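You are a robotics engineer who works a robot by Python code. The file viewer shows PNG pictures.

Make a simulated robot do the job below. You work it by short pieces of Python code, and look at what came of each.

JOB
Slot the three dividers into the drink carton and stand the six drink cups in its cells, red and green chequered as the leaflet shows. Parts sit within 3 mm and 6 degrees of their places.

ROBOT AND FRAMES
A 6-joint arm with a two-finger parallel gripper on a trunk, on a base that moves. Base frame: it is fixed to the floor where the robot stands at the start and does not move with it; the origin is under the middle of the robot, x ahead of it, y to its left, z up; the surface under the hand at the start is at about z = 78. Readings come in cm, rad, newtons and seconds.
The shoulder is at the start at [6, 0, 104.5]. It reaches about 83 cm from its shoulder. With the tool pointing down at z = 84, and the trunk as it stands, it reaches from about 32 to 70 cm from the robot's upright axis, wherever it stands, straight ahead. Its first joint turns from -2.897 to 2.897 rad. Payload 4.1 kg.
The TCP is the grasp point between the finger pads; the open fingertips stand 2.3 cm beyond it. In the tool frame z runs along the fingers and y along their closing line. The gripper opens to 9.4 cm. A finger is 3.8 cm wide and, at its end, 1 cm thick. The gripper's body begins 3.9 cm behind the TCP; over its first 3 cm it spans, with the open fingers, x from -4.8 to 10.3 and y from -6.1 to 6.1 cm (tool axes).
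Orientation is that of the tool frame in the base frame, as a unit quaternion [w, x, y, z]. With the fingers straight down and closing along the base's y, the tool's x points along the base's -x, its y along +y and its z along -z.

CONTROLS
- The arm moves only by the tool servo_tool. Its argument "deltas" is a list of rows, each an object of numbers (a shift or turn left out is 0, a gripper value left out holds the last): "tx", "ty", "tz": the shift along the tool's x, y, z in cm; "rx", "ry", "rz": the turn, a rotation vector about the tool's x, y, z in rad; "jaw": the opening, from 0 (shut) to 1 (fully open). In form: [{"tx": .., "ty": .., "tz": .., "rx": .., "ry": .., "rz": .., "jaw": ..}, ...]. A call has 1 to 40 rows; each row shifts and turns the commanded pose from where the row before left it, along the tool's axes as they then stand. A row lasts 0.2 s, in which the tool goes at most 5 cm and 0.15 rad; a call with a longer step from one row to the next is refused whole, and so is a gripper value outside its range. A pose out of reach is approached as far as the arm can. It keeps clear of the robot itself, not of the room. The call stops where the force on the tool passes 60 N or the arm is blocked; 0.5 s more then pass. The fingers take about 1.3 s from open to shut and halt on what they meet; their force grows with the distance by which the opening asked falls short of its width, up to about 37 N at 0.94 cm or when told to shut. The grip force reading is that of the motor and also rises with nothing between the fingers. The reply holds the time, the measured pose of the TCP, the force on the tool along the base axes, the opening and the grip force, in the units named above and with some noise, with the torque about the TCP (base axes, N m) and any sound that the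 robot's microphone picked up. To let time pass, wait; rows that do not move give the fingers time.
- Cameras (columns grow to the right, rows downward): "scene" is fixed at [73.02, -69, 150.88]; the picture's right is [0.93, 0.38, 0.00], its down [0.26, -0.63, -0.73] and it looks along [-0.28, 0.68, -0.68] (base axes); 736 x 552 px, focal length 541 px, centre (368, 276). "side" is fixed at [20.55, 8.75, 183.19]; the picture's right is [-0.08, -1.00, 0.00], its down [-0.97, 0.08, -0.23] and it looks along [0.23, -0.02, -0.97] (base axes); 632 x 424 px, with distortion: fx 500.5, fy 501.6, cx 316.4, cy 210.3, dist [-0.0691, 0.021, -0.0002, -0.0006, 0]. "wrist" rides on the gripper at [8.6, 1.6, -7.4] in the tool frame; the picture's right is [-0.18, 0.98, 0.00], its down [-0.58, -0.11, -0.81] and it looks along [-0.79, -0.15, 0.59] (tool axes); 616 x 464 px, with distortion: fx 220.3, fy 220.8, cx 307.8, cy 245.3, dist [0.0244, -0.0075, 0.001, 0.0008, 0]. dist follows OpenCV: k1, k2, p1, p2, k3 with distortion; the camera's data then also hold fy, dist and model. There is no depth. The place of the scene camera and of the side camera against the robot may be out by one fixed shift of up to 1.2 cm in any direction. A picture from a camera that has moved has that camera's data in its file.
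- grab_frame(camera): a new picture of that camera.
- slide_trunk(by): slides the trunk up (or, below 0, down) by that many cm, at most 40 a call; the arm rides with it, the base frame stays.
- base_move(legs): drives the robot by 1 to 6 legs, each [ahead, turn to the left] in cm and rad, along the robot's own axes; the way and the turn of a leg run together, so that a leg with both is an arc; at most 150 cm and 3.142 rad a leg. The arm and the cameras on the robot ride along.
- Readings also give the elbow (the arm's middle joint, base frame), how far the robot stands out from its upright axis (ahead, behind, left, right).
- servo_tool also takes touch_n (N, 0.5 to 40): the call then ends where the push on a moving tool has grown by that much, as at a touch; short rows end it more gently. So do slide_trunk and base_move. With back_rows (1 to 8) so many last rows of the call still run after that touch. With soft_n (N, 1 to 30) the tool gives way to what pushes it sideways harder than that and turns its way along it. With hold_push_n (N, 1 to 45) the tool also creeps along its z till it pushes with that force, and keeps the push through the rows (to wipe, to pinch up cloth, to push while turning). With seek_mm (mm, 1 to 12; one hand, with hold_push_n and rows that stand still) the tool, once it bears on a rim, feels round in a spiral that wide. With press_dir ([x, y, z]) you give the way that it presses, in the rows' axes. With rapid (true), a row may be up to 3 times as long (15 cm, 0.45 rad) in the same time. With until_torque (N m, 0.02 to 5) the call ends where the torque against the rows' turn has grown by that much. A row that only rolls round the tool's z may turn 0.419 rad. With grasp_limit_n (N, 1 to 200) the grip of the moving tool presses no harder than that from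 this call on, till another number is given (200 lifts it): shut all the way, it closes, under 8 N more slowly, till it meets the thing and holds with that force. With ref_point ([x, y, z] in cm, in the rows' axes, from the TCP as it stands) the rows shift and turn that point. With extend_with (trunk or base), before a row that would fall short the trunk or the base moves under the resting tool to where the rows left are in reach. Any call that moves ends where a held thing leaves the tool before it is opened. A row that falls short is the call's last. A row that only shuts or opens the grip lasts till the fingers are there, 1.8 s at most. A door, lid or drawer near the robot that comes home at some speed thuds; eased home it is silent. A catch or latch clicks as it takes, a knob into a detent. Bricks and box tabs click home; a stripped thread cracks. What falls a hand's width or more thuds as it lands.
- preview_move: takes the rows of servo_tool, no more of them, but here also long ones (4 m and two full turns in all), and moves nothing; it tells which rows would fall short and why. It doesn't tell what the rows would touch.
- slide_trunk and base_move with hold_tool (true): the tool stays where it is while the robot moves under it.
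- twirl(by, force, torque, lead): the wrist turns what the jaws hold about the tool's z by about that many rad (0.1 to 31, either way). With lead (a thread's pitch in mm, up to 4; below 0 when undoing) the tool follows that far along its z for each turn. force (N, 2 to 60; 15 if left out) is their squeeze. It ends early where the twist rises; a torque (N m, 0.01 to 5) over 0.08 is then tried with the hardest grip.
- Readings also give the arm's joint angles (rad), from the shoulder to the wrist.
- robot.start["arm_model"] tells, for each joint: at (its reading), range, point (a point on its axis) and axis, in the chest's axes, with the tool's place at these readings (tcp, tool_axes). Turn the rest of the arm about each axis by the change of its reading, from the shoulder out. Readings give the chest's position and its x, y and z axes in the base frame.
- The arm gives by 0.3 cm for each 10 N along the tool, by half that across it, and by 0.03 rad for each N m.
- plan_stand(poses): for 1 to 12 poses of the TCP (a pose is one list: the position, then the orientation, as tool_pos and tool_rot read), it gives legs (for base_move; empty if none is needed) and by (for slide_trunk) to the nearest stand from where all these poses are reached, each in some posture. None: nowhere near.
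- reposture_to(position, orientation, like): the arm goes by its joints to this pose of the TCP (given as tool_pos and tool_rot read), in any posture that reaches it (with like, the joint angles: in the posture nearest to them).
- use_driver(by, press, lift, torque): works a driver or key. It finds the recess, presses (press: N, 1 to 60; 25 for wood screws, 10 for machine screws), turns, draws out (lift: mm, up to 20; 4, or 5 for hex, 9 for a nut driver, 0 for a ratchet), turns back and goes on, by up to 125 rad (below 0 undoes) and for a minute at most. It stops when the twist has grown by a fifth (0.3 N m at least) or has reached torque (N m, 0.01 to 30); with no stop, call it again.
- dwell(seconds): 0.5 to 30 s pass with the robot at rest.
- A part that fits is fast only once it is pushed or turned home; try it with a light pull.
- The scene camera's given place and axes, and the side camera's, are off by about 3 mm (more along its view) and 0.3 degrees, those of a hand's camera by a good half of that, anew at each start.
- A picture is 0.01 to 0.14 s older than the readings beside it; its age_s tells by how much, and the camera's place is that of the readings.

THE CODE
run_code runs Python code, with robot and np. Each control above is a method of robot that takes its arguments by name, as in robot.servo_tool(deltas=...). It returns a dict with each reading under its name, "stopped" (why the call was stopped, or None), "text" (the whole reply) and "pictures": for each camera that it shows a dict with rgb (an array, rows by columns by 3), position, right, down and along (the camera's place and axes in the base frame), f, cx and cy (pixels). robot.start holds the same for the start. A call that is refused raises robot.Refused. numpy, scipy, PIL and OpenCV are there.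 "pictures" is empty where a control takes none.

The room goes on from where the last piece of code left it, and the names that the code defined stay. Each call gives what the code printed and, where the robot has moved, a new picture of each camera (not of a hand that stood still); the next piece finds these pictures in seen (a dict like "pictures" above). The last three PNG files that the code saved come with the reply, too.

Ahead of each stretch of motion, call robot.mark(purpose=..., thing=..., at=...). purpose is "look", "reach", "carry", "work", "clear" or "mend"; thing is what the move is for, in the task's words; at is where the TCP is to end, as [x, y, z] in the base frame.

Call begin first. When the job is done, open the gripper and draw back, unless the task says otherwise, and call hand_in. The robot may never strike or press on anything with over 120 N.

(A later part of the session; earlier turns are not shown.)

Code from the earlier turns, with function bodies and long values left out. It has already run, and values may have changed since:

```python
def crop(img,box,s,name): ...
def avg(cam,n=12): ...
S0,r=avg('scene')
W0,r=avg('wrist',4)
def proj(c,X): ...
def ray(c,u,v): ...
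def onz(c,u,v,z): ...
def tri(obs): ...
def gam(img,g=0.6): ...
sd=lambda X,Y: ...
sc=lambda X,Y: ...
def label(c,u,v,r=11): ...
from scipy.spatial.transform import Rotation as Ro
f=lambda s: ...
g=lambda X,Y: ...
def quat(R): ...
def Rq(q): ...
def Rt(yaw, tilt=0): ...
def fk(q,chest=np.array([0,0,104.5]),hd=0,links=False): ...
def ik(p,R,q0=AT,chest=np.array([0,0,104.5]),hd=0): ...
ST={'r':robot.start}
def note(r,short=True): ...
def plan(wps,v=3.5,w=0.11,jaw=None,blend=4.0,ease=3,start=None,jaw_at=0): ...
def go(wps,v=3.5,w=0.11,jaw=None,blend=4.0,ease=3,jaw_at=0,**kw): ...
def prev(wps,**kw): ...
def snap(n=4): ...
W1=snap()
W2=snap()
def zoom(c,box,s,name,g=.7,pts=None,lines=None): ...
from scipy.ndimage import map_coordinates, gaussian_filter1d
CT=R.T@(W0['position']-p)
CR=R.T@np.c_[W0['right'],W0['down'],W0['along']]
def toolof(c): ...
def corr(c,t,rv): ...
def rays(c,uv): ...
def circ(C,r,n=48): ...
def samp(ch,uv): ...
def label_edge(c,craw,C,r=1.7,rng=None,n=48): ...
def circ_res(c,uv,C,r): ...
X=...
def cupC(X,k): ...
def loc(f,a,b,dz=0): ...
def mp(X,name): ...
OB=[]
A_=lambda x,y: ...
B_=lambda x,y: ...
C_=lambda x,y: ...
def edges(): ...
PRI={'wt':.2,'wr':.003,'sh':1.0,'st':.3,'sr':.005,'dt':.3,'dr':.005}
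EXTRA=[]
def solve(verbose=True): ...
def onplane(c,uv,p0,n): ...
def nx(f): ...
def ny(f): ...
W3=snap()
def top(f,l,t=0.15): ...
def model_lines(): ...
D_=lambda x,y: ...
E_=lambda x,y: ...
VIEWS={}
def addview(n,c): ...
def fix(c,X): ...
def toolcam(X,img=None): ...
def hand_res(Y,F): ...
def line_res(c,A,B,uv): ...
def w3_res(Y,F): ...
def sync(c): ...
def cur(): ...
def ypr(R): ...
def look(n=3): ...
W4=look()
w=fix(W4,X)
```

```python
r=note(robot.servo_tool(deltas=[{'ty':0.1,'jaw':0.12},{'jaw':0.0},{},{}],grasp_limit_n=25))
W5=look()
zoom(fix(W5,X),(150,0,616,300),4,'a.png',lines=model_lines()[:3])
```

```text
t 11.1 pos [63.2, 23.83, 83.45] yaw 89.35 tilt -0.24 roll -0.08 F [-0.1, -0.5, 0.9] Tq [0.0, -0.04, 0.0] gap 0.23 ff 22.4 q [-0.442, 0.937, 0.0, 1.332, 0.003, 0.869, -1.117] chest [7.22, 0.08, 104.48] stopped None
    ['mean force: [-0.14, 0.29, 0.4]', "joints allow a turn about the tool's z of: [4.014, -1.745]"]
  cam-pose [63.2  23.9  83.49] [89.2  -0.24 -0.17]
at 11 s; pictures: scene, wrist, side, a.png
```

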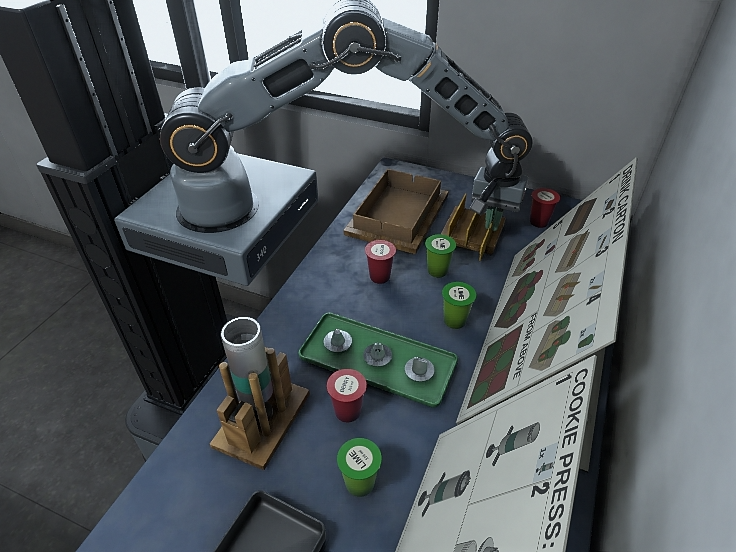

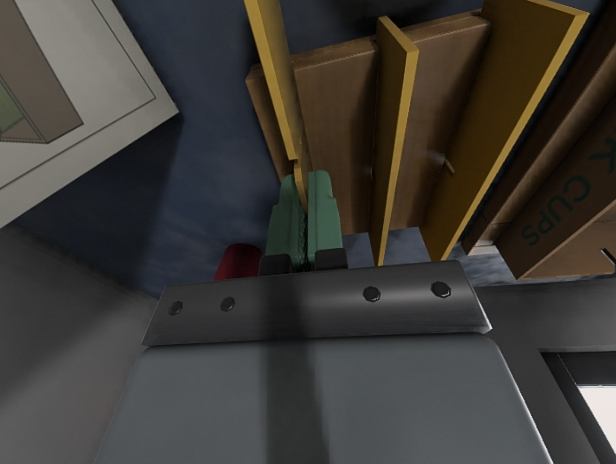

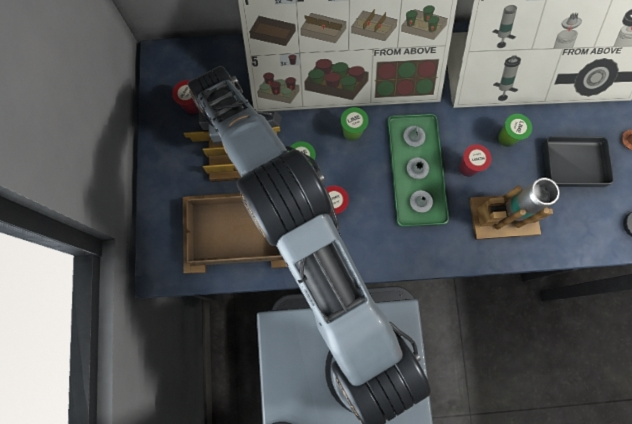

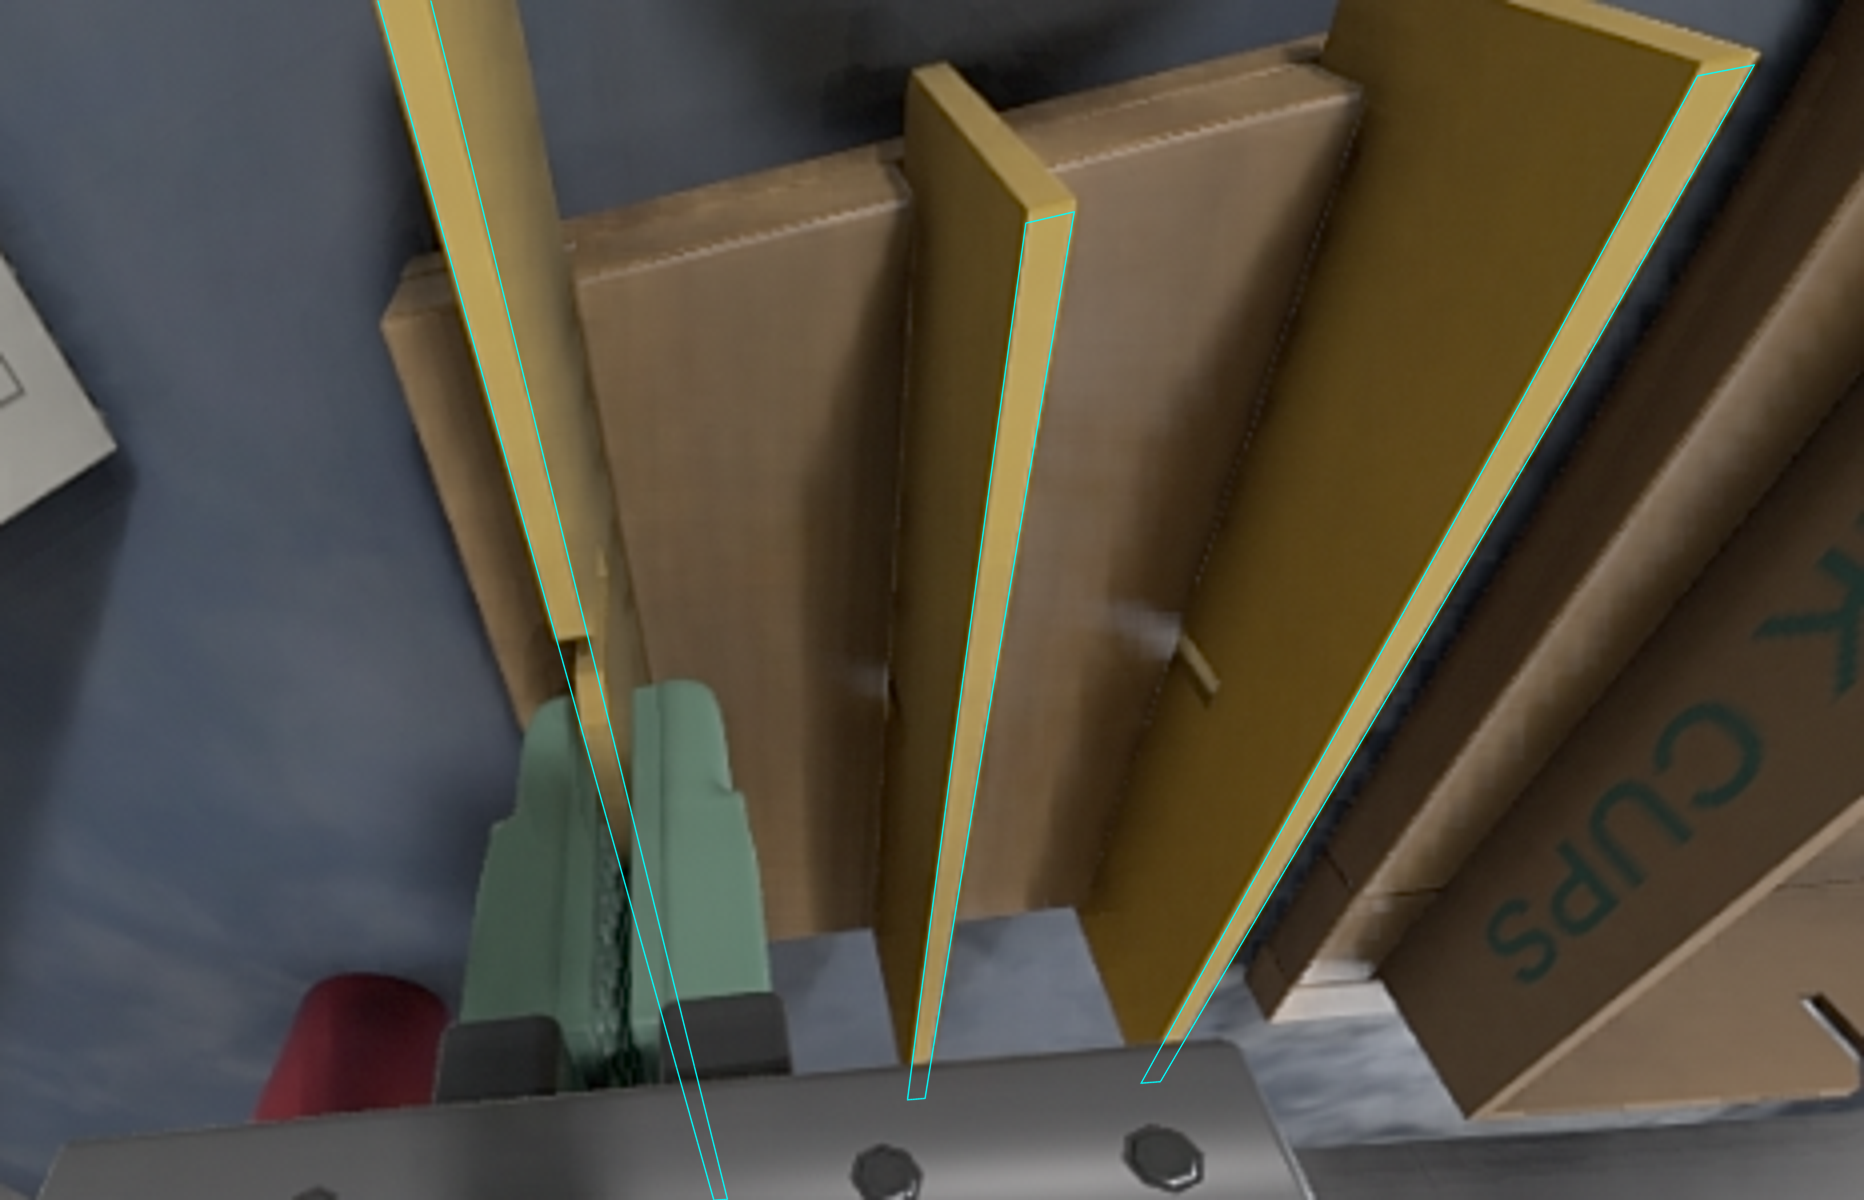

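```python
robot.mark(purpose='carry',thing='long divider',at=[42.35,24.15,83.0])
yw=90+np.degrees(X['car'][2])
go([([63.2,23.9,91.5],Rt(89.2)),([42.4,24.1,91.5],Rt(yw)),([42.4,24.1,88.6],Rt(yw))],v=3.0,blend=[3,2.5,0])
W6=look()
zoom(fix(W6,X),(100,0,560,300),4,'a.png',lines=[[mp(X,k) for k in('c_fr','c_fl','c_nl','c_nr')],[mp(X,k) for k in('i_fr','i_fl','i_nl','i_nr')]])
zoom(W3,(270,90,350,270),8,'b.png')
S1,_=avg('scene',6)
zoom(S1,(335,130,475,260),9,'c.png',g=.6)
```

```text
t 14.3 pos [42.37, 24.05, 88.76] yaw 89.19 tilt 0.00 roll 0.32 F [-0.7, 0.4, -0.2] Tq [0.02, 0.01, -0.02] gap 0.23 ff 22.4 q [-0.682, 0.401, 0.0, 2.122, 0.005, 0.621, -0.878] chest [7.21, 0.08, 104.48] stopped None
    ["joints allow a turn about the tool's z of: [3.84, -2.094]"]
  cam-pose [42.35 24.1  88.62] [89.2  -0.04  0.14]
at 14 s; pictures: scene, wrist, side, a.png, b.png, c.png
```

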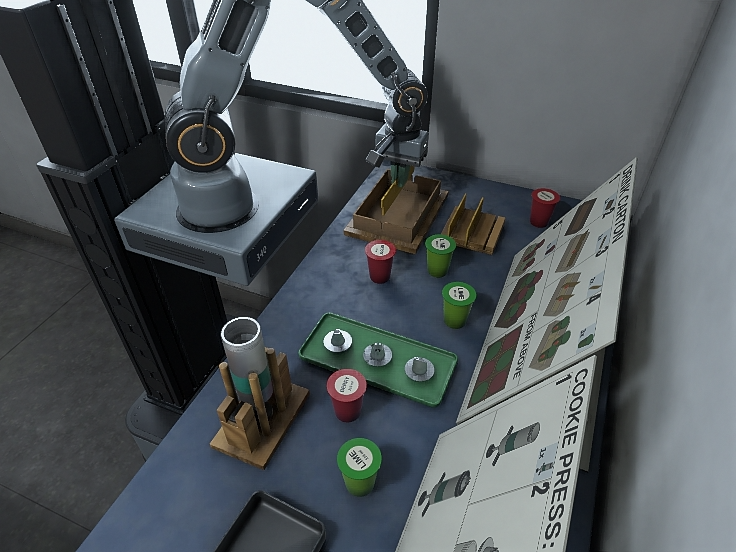

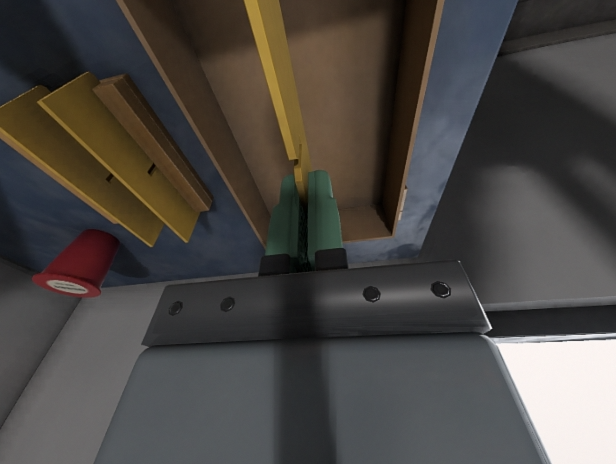

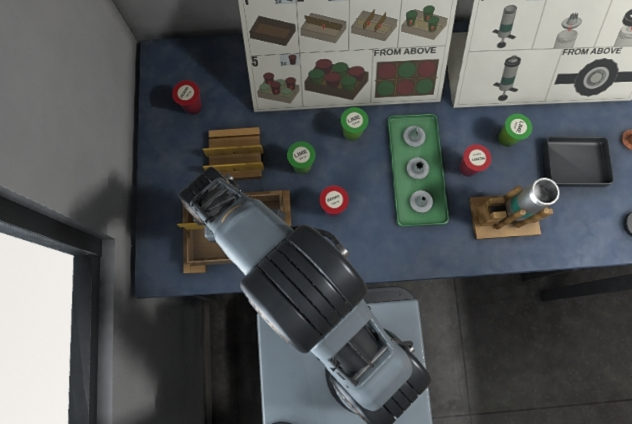

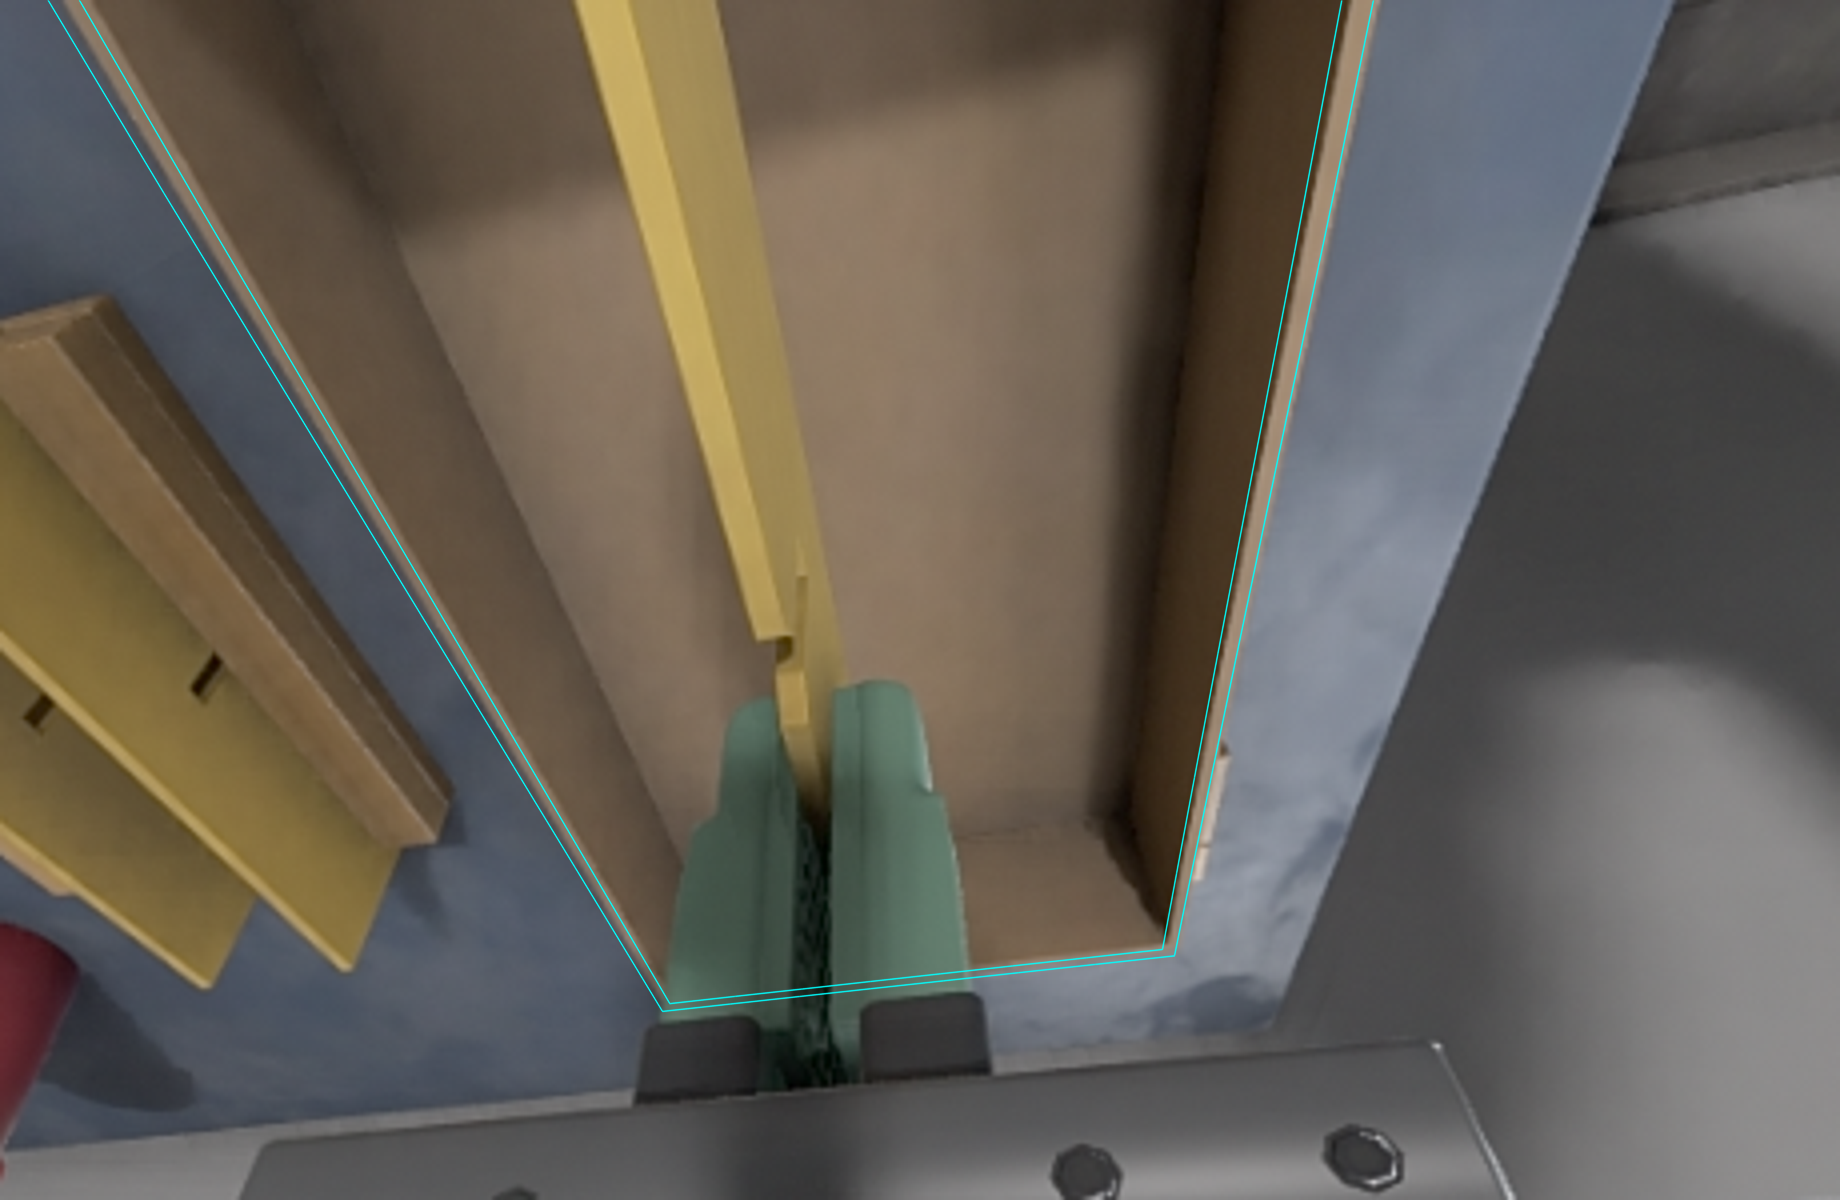

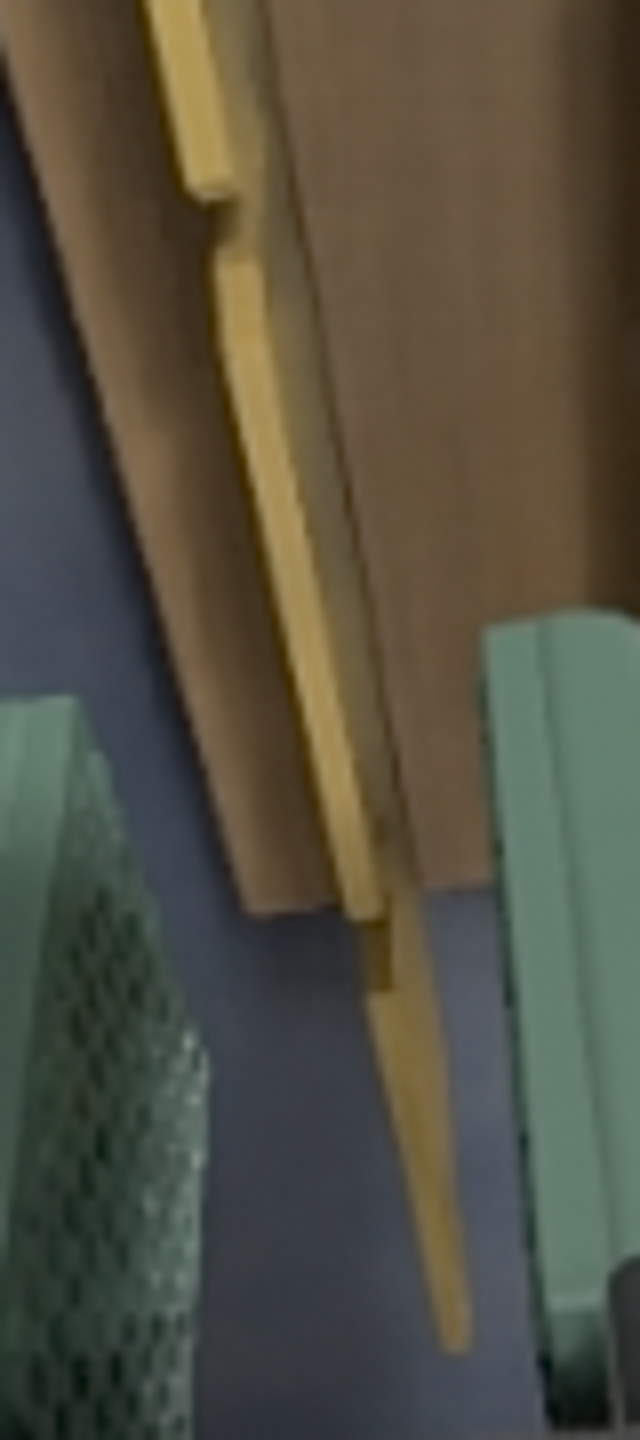

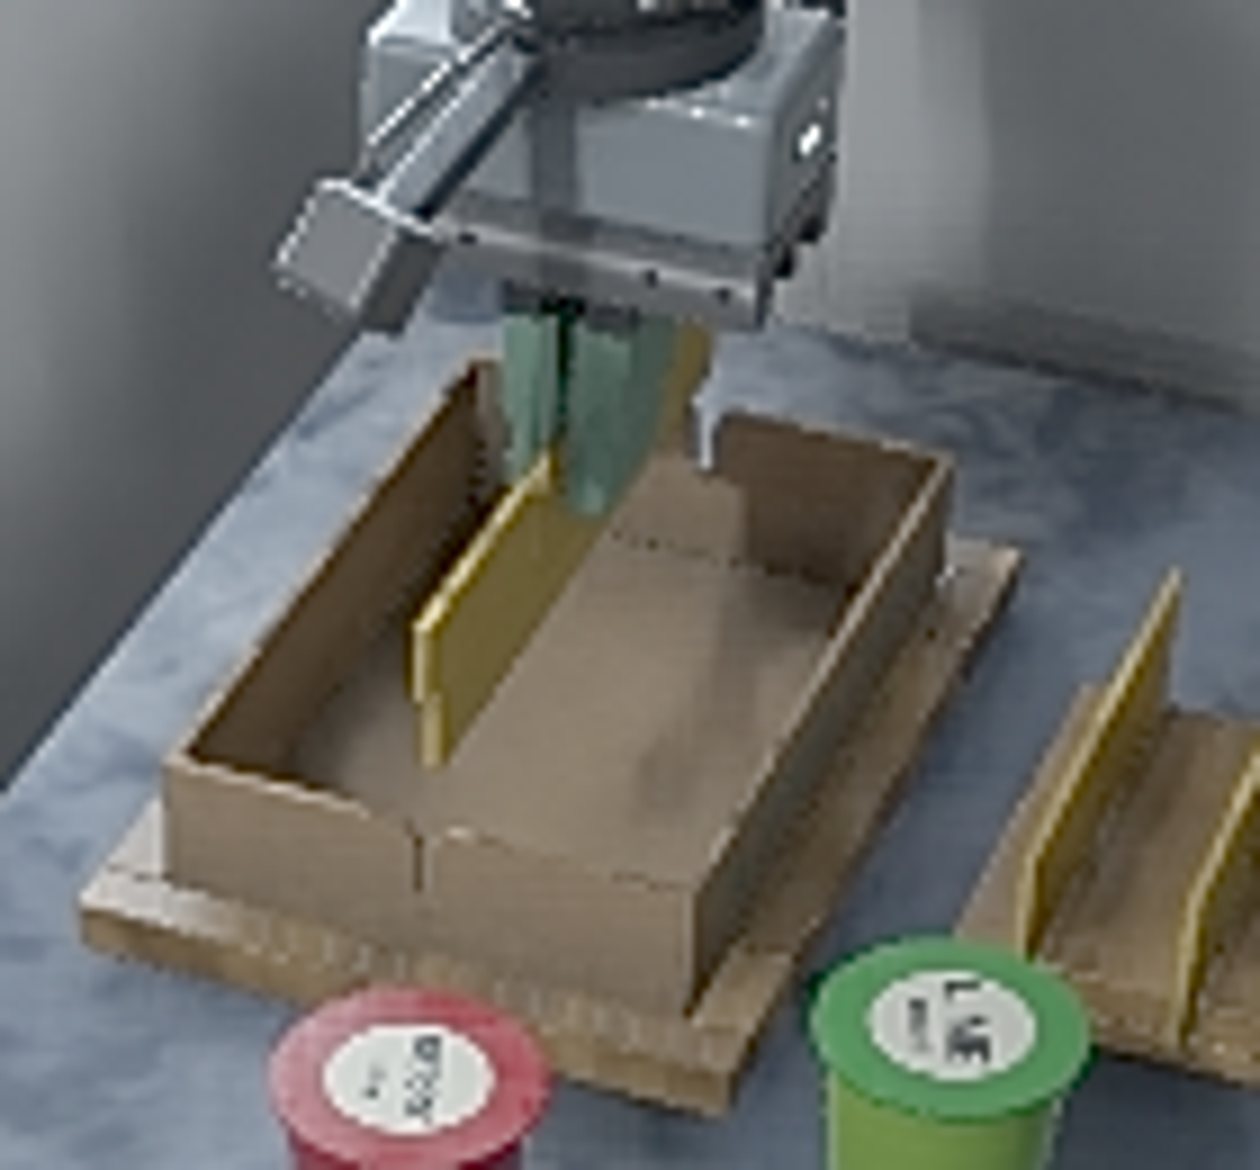

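```python
addview('W4',W4);addview('W5',W5);addview('W6',W6)
def find_edge(c,A,B,t0,t1,ch='rb',rng=4,n=14,sign=0):
    cf=fix(c,X); im=c['fl']; I={'rb':im[...,0]-im[...,2],'l':im.mean(2)}[ch]
    out=[]
    for t in np.linspace(t0,t1,n):
        P_=A+(B-A)*t; a=proj(cf,P_)[0]; d=proj(cf,P_+(B-A)*1e-3)[0]-a; d/=np.linalg.norm(d); nn=np.array([-d[1],d[0]])
        if not(rng+2<a[0]<im.shape[1]-rng-2 and 3<a[1]<im.shape[0]-3): continue
        s=np.linspace(-rng-1,rng+1,int(20*(rng+1))+1)
        v=np.mean([samp(I,a+s[:,None]*nn+k*d) for k in(-2,-1,0,1,2)],0)
        g=gaussian_filter1d(v,4,order=1); g=np.abs(g) if sign==0 else g*sign; g[:10]=0;g[-10:]=0
        out.append(a+s[np.argmax(g)]*nn)
    return np.array(out)
LE=[]
def addline(c,fa,fb,t0,t1,**kw):
    if isinstance(fa,str): a_,b_=fa,fb; fa=lambda Y:mp(Y,a_); fb=lambda Y:mp(Y,b_)
    e=find_edge(c,fa(X),fb(X),t0,t1,**kw); LE.append((c,fa,fb,e))
    print(len(e),np.round(line_res(fix(c,X),fa(X),fb(X),e),1))
def le_res(Y,F): return np.concatenate([line_res(F(c),fa(Y),fb(Y),e)/0.8 for c,fa,fb,e in LE])
addline(W6,'c_fr','c_fl',.15,.85); addline(W6,'c_nr','c_nl',.1,.65);addline(W6,'i_nr','i_nl',.2,.95,ch='l',rng=3); addline(W6,'c_nl','c_fl',.04,.36,rng=3,n=8)
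addline(W2,'c_nr','c_nl',.03,.45);addline(W2,'i_nr','i_nl',.03,.45,ch='l',rng=2);addline(W2,'i_nr','i_fr',.03,.4,ch='l',rng=1.5,n=8);addline(W2,'i_nr','i_fr',.6,.97,ch='l',rng=1.5,n=8);addline(W2,'c_fl','c_nl',.04,.42,rng=2,n=8)
addline(W3,'c_fl','c_nl',.04,.42,rng=3,n=8)
addline(W4,'c_fl','c_nl',.04,.42,rng=3,n=8)
F_=lambda x,y:(270+x/8,90+y/8); G_=lambda x,y:(100+x/4,y/4)
X['sp']=np.array([3.2,0.55]);X['hold']=np.array([0.3,0,0.1])
for k,uv in {'m_r':(1070,196),'n_r':(1765,44),'c_fl':(1478,1122)}.items(): OB.append((W4,k,D_(*uv),0.6))
for k,uv in {'m_r':(1052,208),'n_r':(1730,59),'c_fl':(1468,1120)}.items(): OB.append((W5,k,D_(*uv),0.6))
def w3_res(Y,F):
    c=F(W3); s,h=Y['sp']; Lp=lambda b:loc(Y['L'],0,b)
    return np.r_[line_res(c,mp(Y,'m_l'),mp(Y,'m_r'),[D_(872,800),D_(887,450)])/.4,
      line_res(c,mp(Y,'L_l'),mp(Y,'L_r'),[D_(493,0)])/.4,
      (proj(c,[Lp(-s-h),Lp(-s+h),Lp(s-h),Lp(Y['dl'][0]/2)])-[F_(211,193),F_(245,340),F_(363,918),F_(454,1352)]).ravel()/.4,
      (proj(F(W4),[Lp(-s-h),Lp(-s+h),Lp(s-h)])-[D_(580,637),D_(600,724),D_(682,1015)]).ravel()/.5,
      line_res(F(W4),mp(Y,'L_l'),mp(Y,'L_r'),[D_(420,0)])/.5,
      [(s-(Y['cdim'][0]-2*Y['cdim'][2]+0.3)/6)/0.03]]
EXTRA[:]=[hand_res,w3_res,le_res]
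solve()
tc=toolcam(X)
for uv in (G_(774,637),G_(794,724),G_(600,0)):
    print('tool frame',onplane(tc,uv,[0,0,0],np.array([0,1.,0])),onplane(tc,uv,[0,0,0.1],np.array([0,0,1.])))
for W in(W4,W5,W6): print(toolof(W)[0]+X[VIEWS[id(W)]+'t'],W['tool'][0])
```

```text
14 [-1.8 -1.8 -1.7 -1.7 -1.7 -1.6 -1.5 -1.6 -1.4 -1.4 -1.3 -1.3 -1.2 -1.1]
11 [-0.8 -0.7 -0.7 -0.8 -0.7 -0.8 -0.7 -0.6 -0.6 -0.6 -0.7]
14 [-1.2 -1.2 -1.2 -1.2 -1.1 -1.2 -1.1 -1.  -1.  -1.  -0.9 -0.9 -0.8 -0.9]
8 [1.  1.1 1.2 1.1 1.2 1.1 1.2 1.2]
14 [-0.  -0.1 -0.1 -0.1 -0.2 -0.1 -0.1 -0.2 -0.2 -0.2 -0.2 -0.2 -0.2 -0.3]
14 [-0.2 -0.3 -0.4 -0.3 -0.3 -0.4 -0.4 -0.4 -0.3 -0.3 -0.3 -0.5 -0.5 -0.3]
8 [0.  0.1 0.1 0.  0.1 0.1 0.  0. ]
8 [ 0.   0.1  0.2  0.1  0.   0.1  0.1 -0. ]
8 [0.2 0.2 0.1 0.2 0.3 0.3 0.1 0.1]
8 [0.8 0.7 0.6 0.6 0.6 0.6 0.5 0.5]
8 [0.5 0.5 0.4 0.4 0.4 0.4 0.3 0.3]
Traceback (most recent call last):
  File "code17", line 37, in <module>
    solve()
    ~~~~~^^
  File "code11", line 90, in solve
    X.update(un(s.x)); sd_=un(np.sqrt(np.diag(np.linalg.inv(s.jac.T@s.jac))))
                                              ~~~~~~~~~~~~~^^^^^^^^^^^^^^^
numpy.linalg.LinAlgError: Singular matrix
at 14 s; pictures: none, as the robot has not moved
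```

```python
del X['hold']
solve()
tc=toolcam(X)
for uv in (G_(774,637),G_(794,724),G_(600,0)):
    print('tool frame',onplane(tc,uv,[0,0,0],np.array([0,1.,0])),onplane(tc,uv,[0,0,0.1],np.array([0,0,1.])))
def truetool(c):
    f=fix(c,X); t=toolcam(X); A=np.c_[f['right'],f['down'],f['along']]; B=np.c_[t['right'],t['down'],t['along']]
    U,_,V=np.linalg.svd(A@B.T);R=U@V; return f['position']-R@t['position'],R
for W in(W4,W5,W6): print(truetool(W)[0],ypr(truetool(W)[1]),W['tool'][0])
p5,R5=truetool(W5);p6,R6=truetool(W6)
def moved(P_,a,b): return b[1]@a[1].T@(P_-a[0])+b[0]
for k in('L_l','L_r'): print(k,R5.T@(mp(X,k)-p5),moved(mp(X,k),(p5,R5),(p6,R6)))
print(mp(X,'slot_l'),mp(X,'slot_r'))
w=fix(W2,X)
for nm,uv in [('tab bottom',(148,108)),('inner',(197,160)),('bottom',(245,90)),('bottom2',(272,97)),('slot bottom',(468,552))]: print(nm,onplane(w,B_(*uv),loc(X['L'],0,0),nx(X['L'])))
print('notch bottom',onplane(w,C_(755,385),mp(X,'i_fl'),ny(X['car'])),onplane(w,A_(855,483),mp(X,'c_fr'),ny(X['car'])))
print('floor',onplane(w,C_(400,293),mp(X,'i_fl'),ny(X['car'])),onplane(fix(W6,X),G_(500,470),mp(X,'i_fr'),nx(X['car'])))
```

```text
wt [0.0012, -0.1355, -0.0338] +- [0.066, 0.028, 0.096]
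wr [-0.0003, -0.0029, -0.0033] +- [0.002, 0.002, 0.001]
sh [0.428, 0.0132, -0.7856] +- [0.305, 0.255, 0.325]
st [-0.0377, -0.0657, 0.1302] +- [0.268, 0.251, 0.285]
sr [0.0018, -0.004, 0.001] +- [0.002, 0.002, 0.002]
dt [0.0751, 0.067, -0.2155] +- [0.278, 0.255, 0.309]
dr [-0.0037, -0.0013, 0.0009] +- [0.003, 0.002, 0.002]
car [42.3189, 23.8951, -0.0124, 82.894] +- [0.049, 0.068, 0.002, 0.113]
cdim [19.4971, 13.0249, 0.2988] +- [0.058, 0.044, 0.014]
L [63.1831, 23.7123, -0.0152, 83.3514] +- [0.046, 0.094, 0.003, 0.123]
m [59.3487, 23.7051, -0.0117, 83.3729] +- [0.043, 0.081, 0.004, 0.121]
n [55.5461, 23.7436, -0.0099, 83.4001] +- [0.044, 0.077, 0.003, 0.113]
dl [20.4145, 12.2965] +- [0.098, 0.058]
cz [85.0883] +- [0.119]
rl [1.7417] +- [0.005]
R_far [71.889, 32.8497] +- [0.076, 0.117]
G_rack [55.952, 9.2997] +- [0.05, 0.068]
G_leaf [62.6981, -2.3348] +- [0.07, 0.074]
R_near [45.994, 3.4123] +- [0.046, 0.058]
R_right [52.5325, -26.8537] +- [0.087, 0.068]
G_right [58.7191, -36.7469] +- [0.109, 0.085]
W0t [-0.0182, 0.0156, 0.013] +- [0.051, 0.053, 0.046]
W0r [0.0001, -0.0001, 0.0002] +- [0.001, 0.001, 0.001]
W1t [0.0152, -0.04, -0.0018] +- [0.049, 0.059, 0.043]
W1r [-0.0004, 0.0001, -0.0003] +- [0.001, 0.001, 0.001]
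W2t [-0.0022, -0.0229, -0.0453] +- [0.043, 0.045, 0.046]
W2r [0.0005, -0.0009, -0.0004] +- [0.001, 0.001, 0.001]
W3t [-0.014, 0.0083, 0.008] +- [0.037, 0.037, 0.039]
W3r [0.0002, 0.0002, 0.0003] +- [0.001, 0.001, 0.001]
scr [2.6237, -4.9093, 2.1696, 3.9433] +- [0.093, 0.092, 0.032, 0.056]
tip [1.8208, 2.2212, 0.1074] +- [0.065, 0.075, 0.027]
sp [3.2093, 0.4874] +- [0.023, 0.015]
W4t [-0.0351, -0.0283, -0.0317] +- [0.038, 0.037, 0.038]
W4r [0.0003, -0.0001, -0.0004] +- [0.001, 0.001, 0.001]
W5t [0.0094, 0.0256, 0.0073] +- [0.039, 0.038, 0.042]
W5r [-0.0002, 0.0006, -0.0003] +- [0.001, 0.001, 0.001]
W6t [0.0494, 0.0401, 0.0545] +- [0.053, 0.063, 0.05]
W6r [-0.0008, -0.0002, -0.0001] +- [0.002, 0.001, 0.001]
[('c_fl', 632, [-0.8, -0.4]), ('c_nl', 736, [-0.5, -1.0]), ('slot_r', 632, [0.4, -1.2]), ('slot_l', 632, [-0.1, -1.6]), ('slot_r', 616, [1.2, -0.1]), ('c_fl', 616, [-1.4, 0.2])]
[('R_far', 736, 46, 0.11), ('G_rack', 736, 46, 0.1), ('G_leaf', 736, 48, 0.1), ('R_near', 736, 47, 0.09), ('R_right', 736, 48, 0.1), ('G_right', 736, 48, 0.11), ('R_far', 632, 48, 0.05), ('G_rack', 632, 48, 0.07), ('G_leaf', 632, 47, 0.05), ('R_near', 632, 48, 0.08), ('R_right', 632, 48, 0.07), ('G_right', 632, 48, 0.08), ('R_near', 616, 48, 0.07), ('G_rack', 616, 48, 0.09), ('R_right', 616, 48, 0.07), ('G_right', 616, 47, 0.08), ('R_near', 616, 48, 0.08), ('G_rack', 616, 48, 0.08), ('R_right', 616, 48, 0.07), ('G_right', 616, 48, 0.06), ('G_rack', 616, 48, 0.04)]
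tool frame [3.88 0.   0.28] [3.99 0.03 0.1 ]
tool frame [2.96 0.   0.13] [2.98 0.01 0.1 ]
tool frame [8.08 0.   0.08] [ 8.08 -0.    0.1 ]
[63.28 24.01 83.4 ] [89.31 -0.18 -0.15] [63.29 23.9  83.26]
[63.21 23.93 83.5 ] [89.23 -0.25 -0.16] [63.2  23.83 83.45]
[42.41 24.15 88.68] [89.19 -0.08  0.12] [42.37 24.05 88.76]
L_l [-9.99  0.    0.19] [42.54 34.14 88.5 ]
L_r [10.42  0.04  0.1 ] [42.22 13.73 88.57]
[42.44 33.49 82.89] [42.2  14.3  82.89]
tab bottom [63.03 13.5  81.34]
inner [63.04 14.28 81.11]
bottom [63.04 14.3  79.17]
bottom2 [63.04 14.62 78.67]
slot bottom [63.13 20.49 81.19]
notch bottom [42.38 33.34 81.06] [42.03 14.15 81.04]
floor [46.44 33.29 78.39] [48.51 21.96 78.52]
at 14 s; pictures: none, as the robot has not moved
```

```python
def down(dxy,dz,step=0.45,**kw):
    p,R=cur(); n=max(1,int(np.ceil(dz/step))); rows=[]
    for i in range(n):
        d=np.array([0,0,-dz/n]); 
        if i==0: d[:2]+=dxy
        rows.append(dict(zip(('tx','ty','tz'),[float(x) for x in R.T@d])))
    return note(robot.servo_tool(deltas=rows,**kw))
r=down([-0.05,-0.03],6.2,touch_n=5)
W7=look()
zoom(fix(W7,X),(100,0,560,300),4,'a.png')
S1,_=avg('scene',6)
zoom(S1,(335,130,475,260),9,'c.png',g=.6)
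```

```text
t 17.7 pos [42.29, 24.04, 82.89] yaw 89.19 tilt -0.16 roll 0.16 F [0.4, -1.1, 0.1] Tq [0.01, 0.0, 0.01] gap 0.23 ff 22.5 q [-0.686, 0.555, 0.0, 2.121, 0.009, 0.468, -0.88] chest [7.22, 0.08, 104.48] stopped stopped in row 14: the force on the tool changed by as much as was asked; the commanded pose now lies on the row's line, as far along as the tool got
    ["joints allow a turn about the tool's z of: [3.84, -2.094]", "stopped in row 14: the force on the tool changed by as much as was asked; the commanded pose now lies on the row's line, as far along as the tool got"]
  cam-pose [42.36 24.12 82.99] [89.18 -0.18  0.2 ]
at 18 s; pictures: scene, wrist, side, a.png, c.png
```

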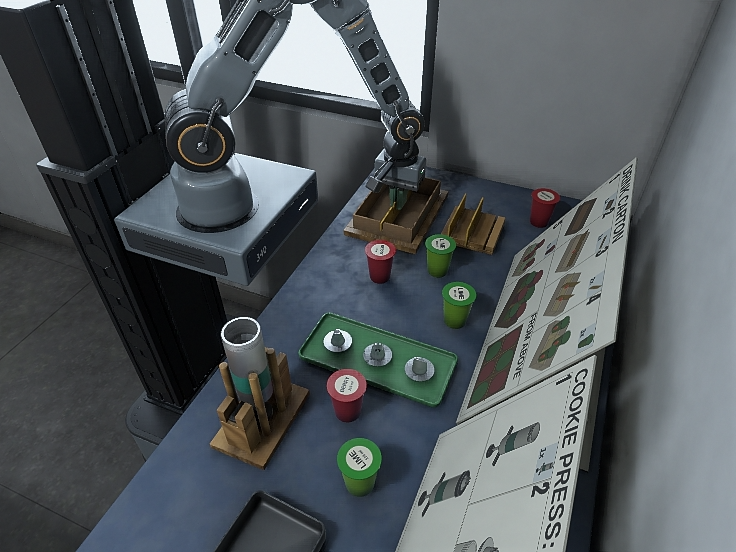

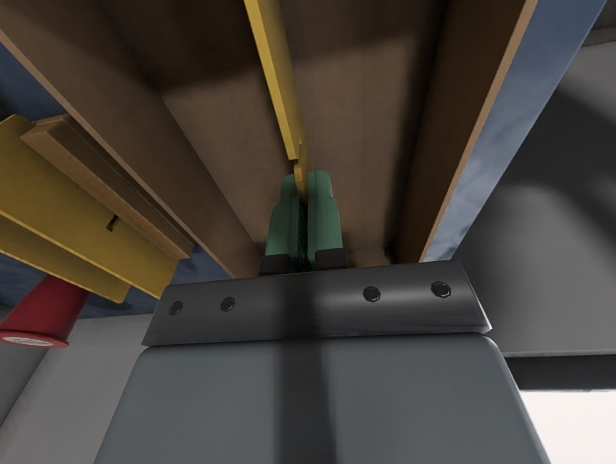

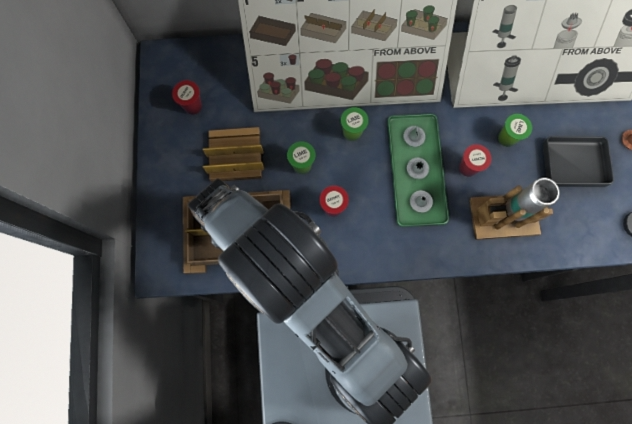

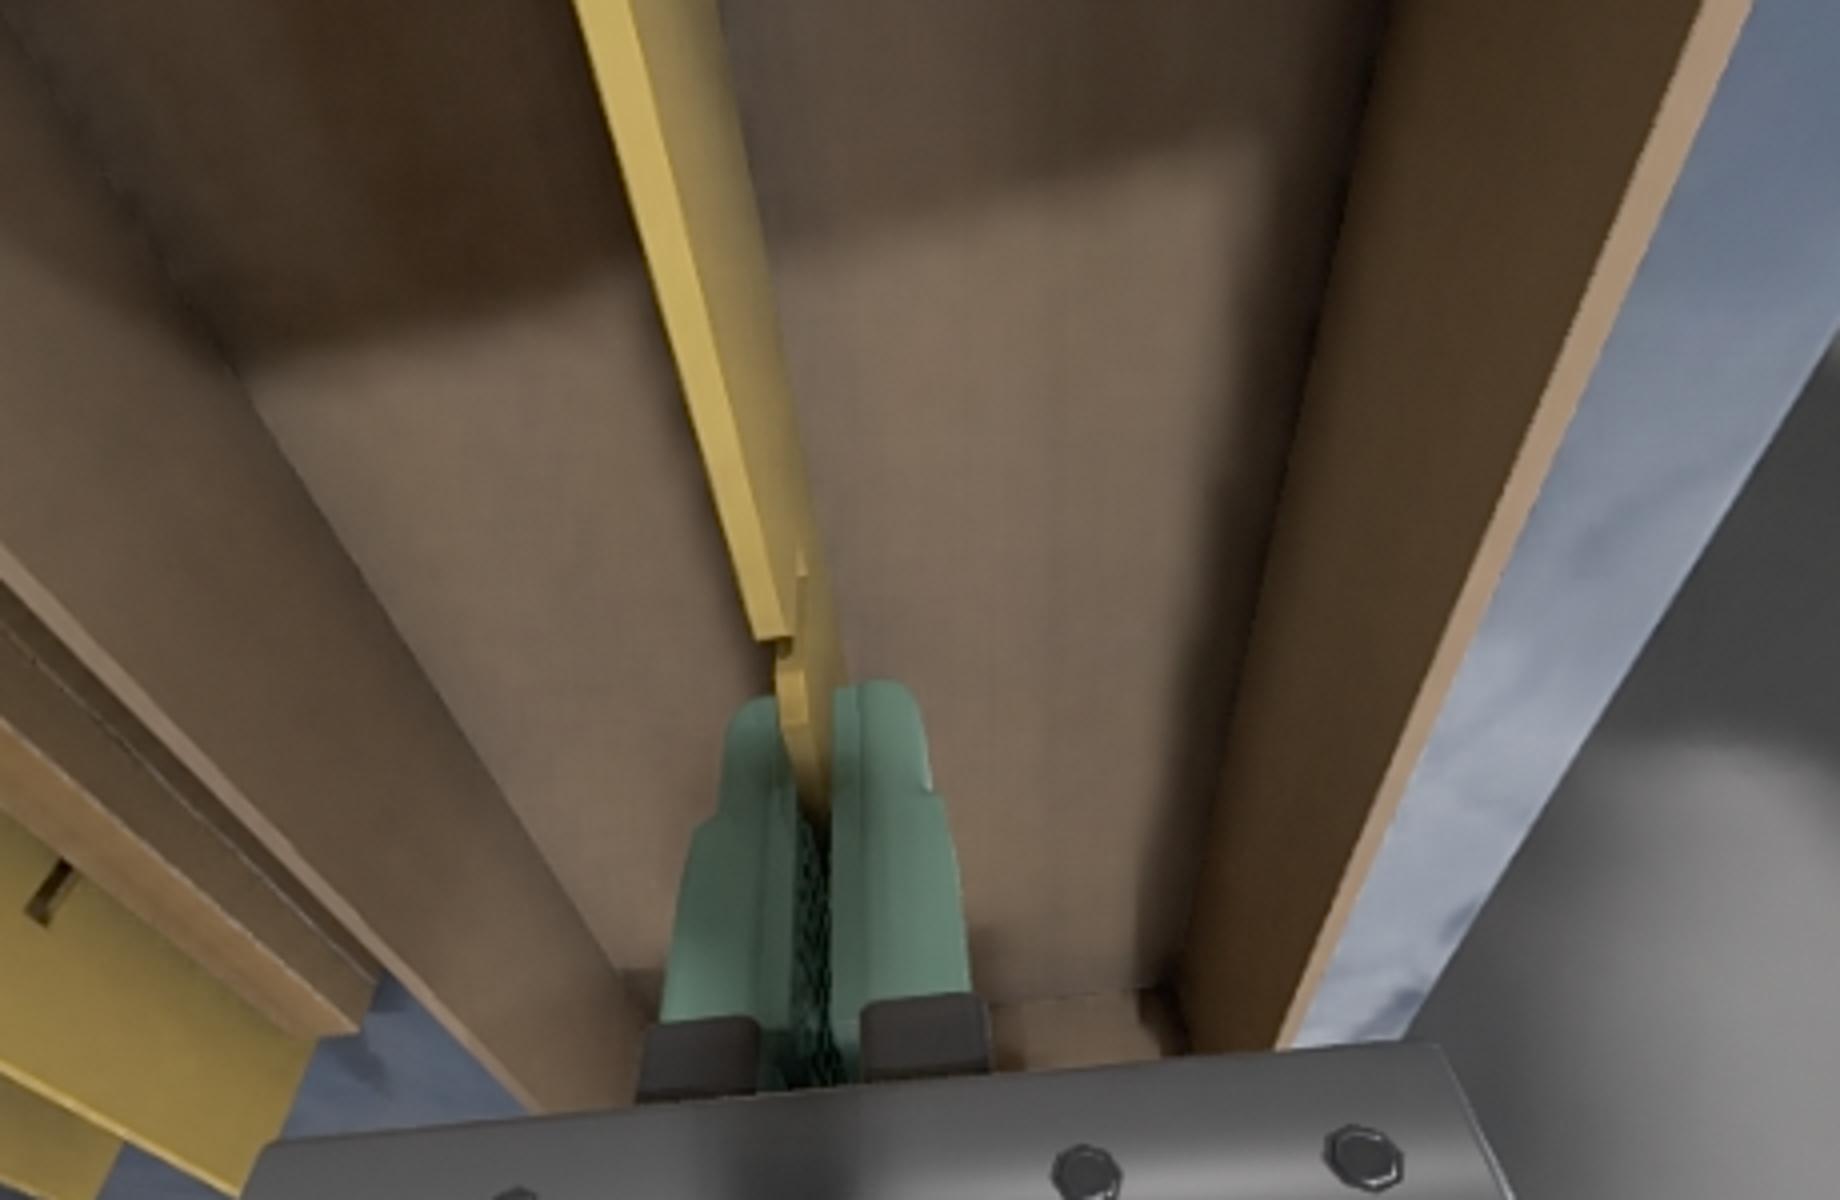

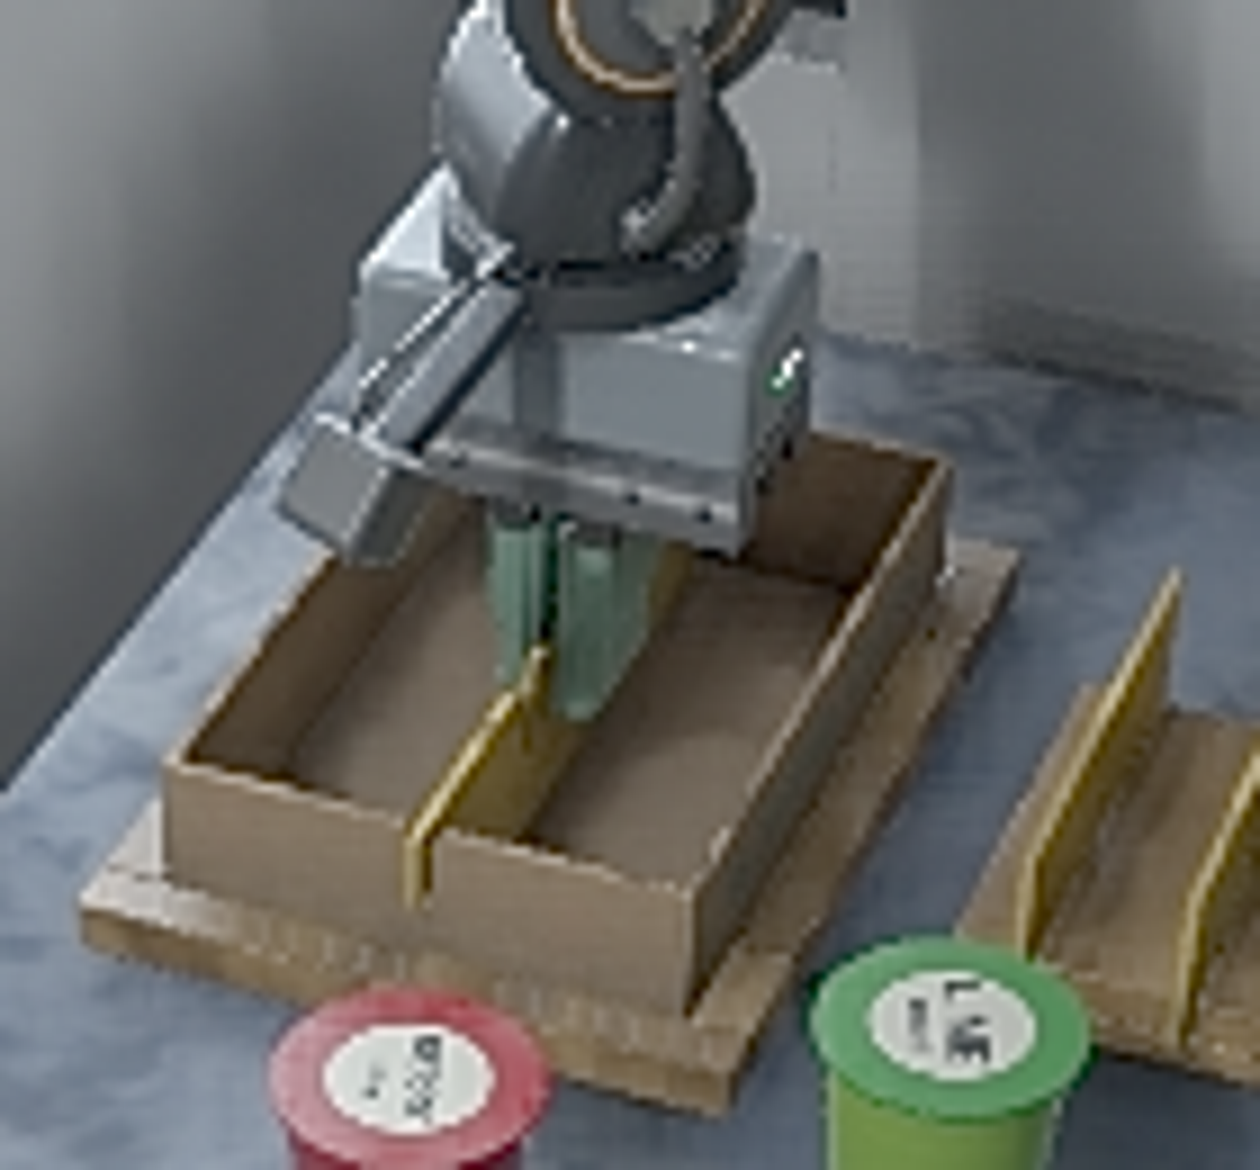

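```python
robot.mark(purpose='clear',thing='long divider',at=[42.35,24.1,88.5])
note(robot.servo_tool(deltas=[{'jaw':0.25}]))
g1=loc(X['n'],0,3.0,0.1)
robot.mark(purpose='reach',thing='first short divider',at=[float(v) for v in g1])
yw=90+np.degrees(X['n'][2])
p,_=cur()
go([([p[0],p[1],89],Rt(89.2)),([g1[0],g1[1],89],Rt(yw)),(g1,Rt(yw))],v=2.8,blend=[2.2,2.2,0])
W8=look();print(g1)
zoom(fix(W8,X),(100,0,560,300),4,'a.png',lines=[top(X['m'],X['dl'][1]),top(X['n'],X['dl'][1]),top(X['car'],X['dl'][0])])
```

```text
t 18.7 pos [42.29, 24.05, 82.88] yaw 89.19 tilt -0.16 roll 0.33 F [0.3, -0.4, 0.2] Tq [-0.03, 0.0, 0.02] gap 2.33 ff 0.1 q [-0.686, 0.555, 0.0, 2.121, 0.009, 0.468, -0.878] chest [7.22, 0.08, 104.48] stopped None
    ['mean force: [0.0, -0.11, 0.42]', "joints allow a turn about the tool's z of: [3.84, -2.094]"]
t 21.5 pos [55.58, 26.69, 83.63] yaw 89.35 tilt 0.32 roll -0.16 F [0.0, 0.3, 0.8] Tq [-0.03, -0.02, 0.01] gap 2.33 ff 0.0 q [-0.56, 0.791, 0.0, 1.609, -0.007, 0.742, -0.991] chest [7.22, 0.07, 104.48] stopped None
    ["joints allow a turn about the tool's z of: [4.014, -1.92]"]
  cam-pose [55.54 26.75 83.85] [89.28  0.21 -0.22]
[55.58 26.74 83.5 ]
Traceback (most recent call last):
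  File "code20", line 10, in <module>
    zoom(fix(W8,X),(100,0,560,300),4,'a.png',lines=[top(X['m'],X['dl'][1]),top(X['n'],X['dl'][1]),top(X['car'],X['dl'][0])])
    ~~~~^^^^^^^^^^^^^^^^^^^^^^^^^^^^^^^^^^^^^^^^^^^^^^^^^^^^^^^^^^^^^^^^^^^^^^^^^^^^^^^^^^^^^^^^^^^^^^^^^^^^^^^^^^^^^^^^^^^^
  File "code10", line 14, in zoom
    for a,b in zip(uv[:-1],uv[1:]): cv2.line(im,tp(a),tp(b),(0,255,255),1,cv2.LINE_AA,4)
                                    ~~~~~~~~^^^^^^^^^^^^^^^^^^^^^^^^^^^^^^^^^^^^^^^^^^^^
cv2.error: OpenCV(4.12.0) :-1: error: (-5:Bad argument) in function 'line'
> Overload resolution failed:
>  - Can't parse 'pt1'. Sequence item with index 0 has a wrong type
>  - Can't parse 'pt1'. Sequence item with index 0 has a wrong type
at 21 s; pictures: scene, wrist, side
```

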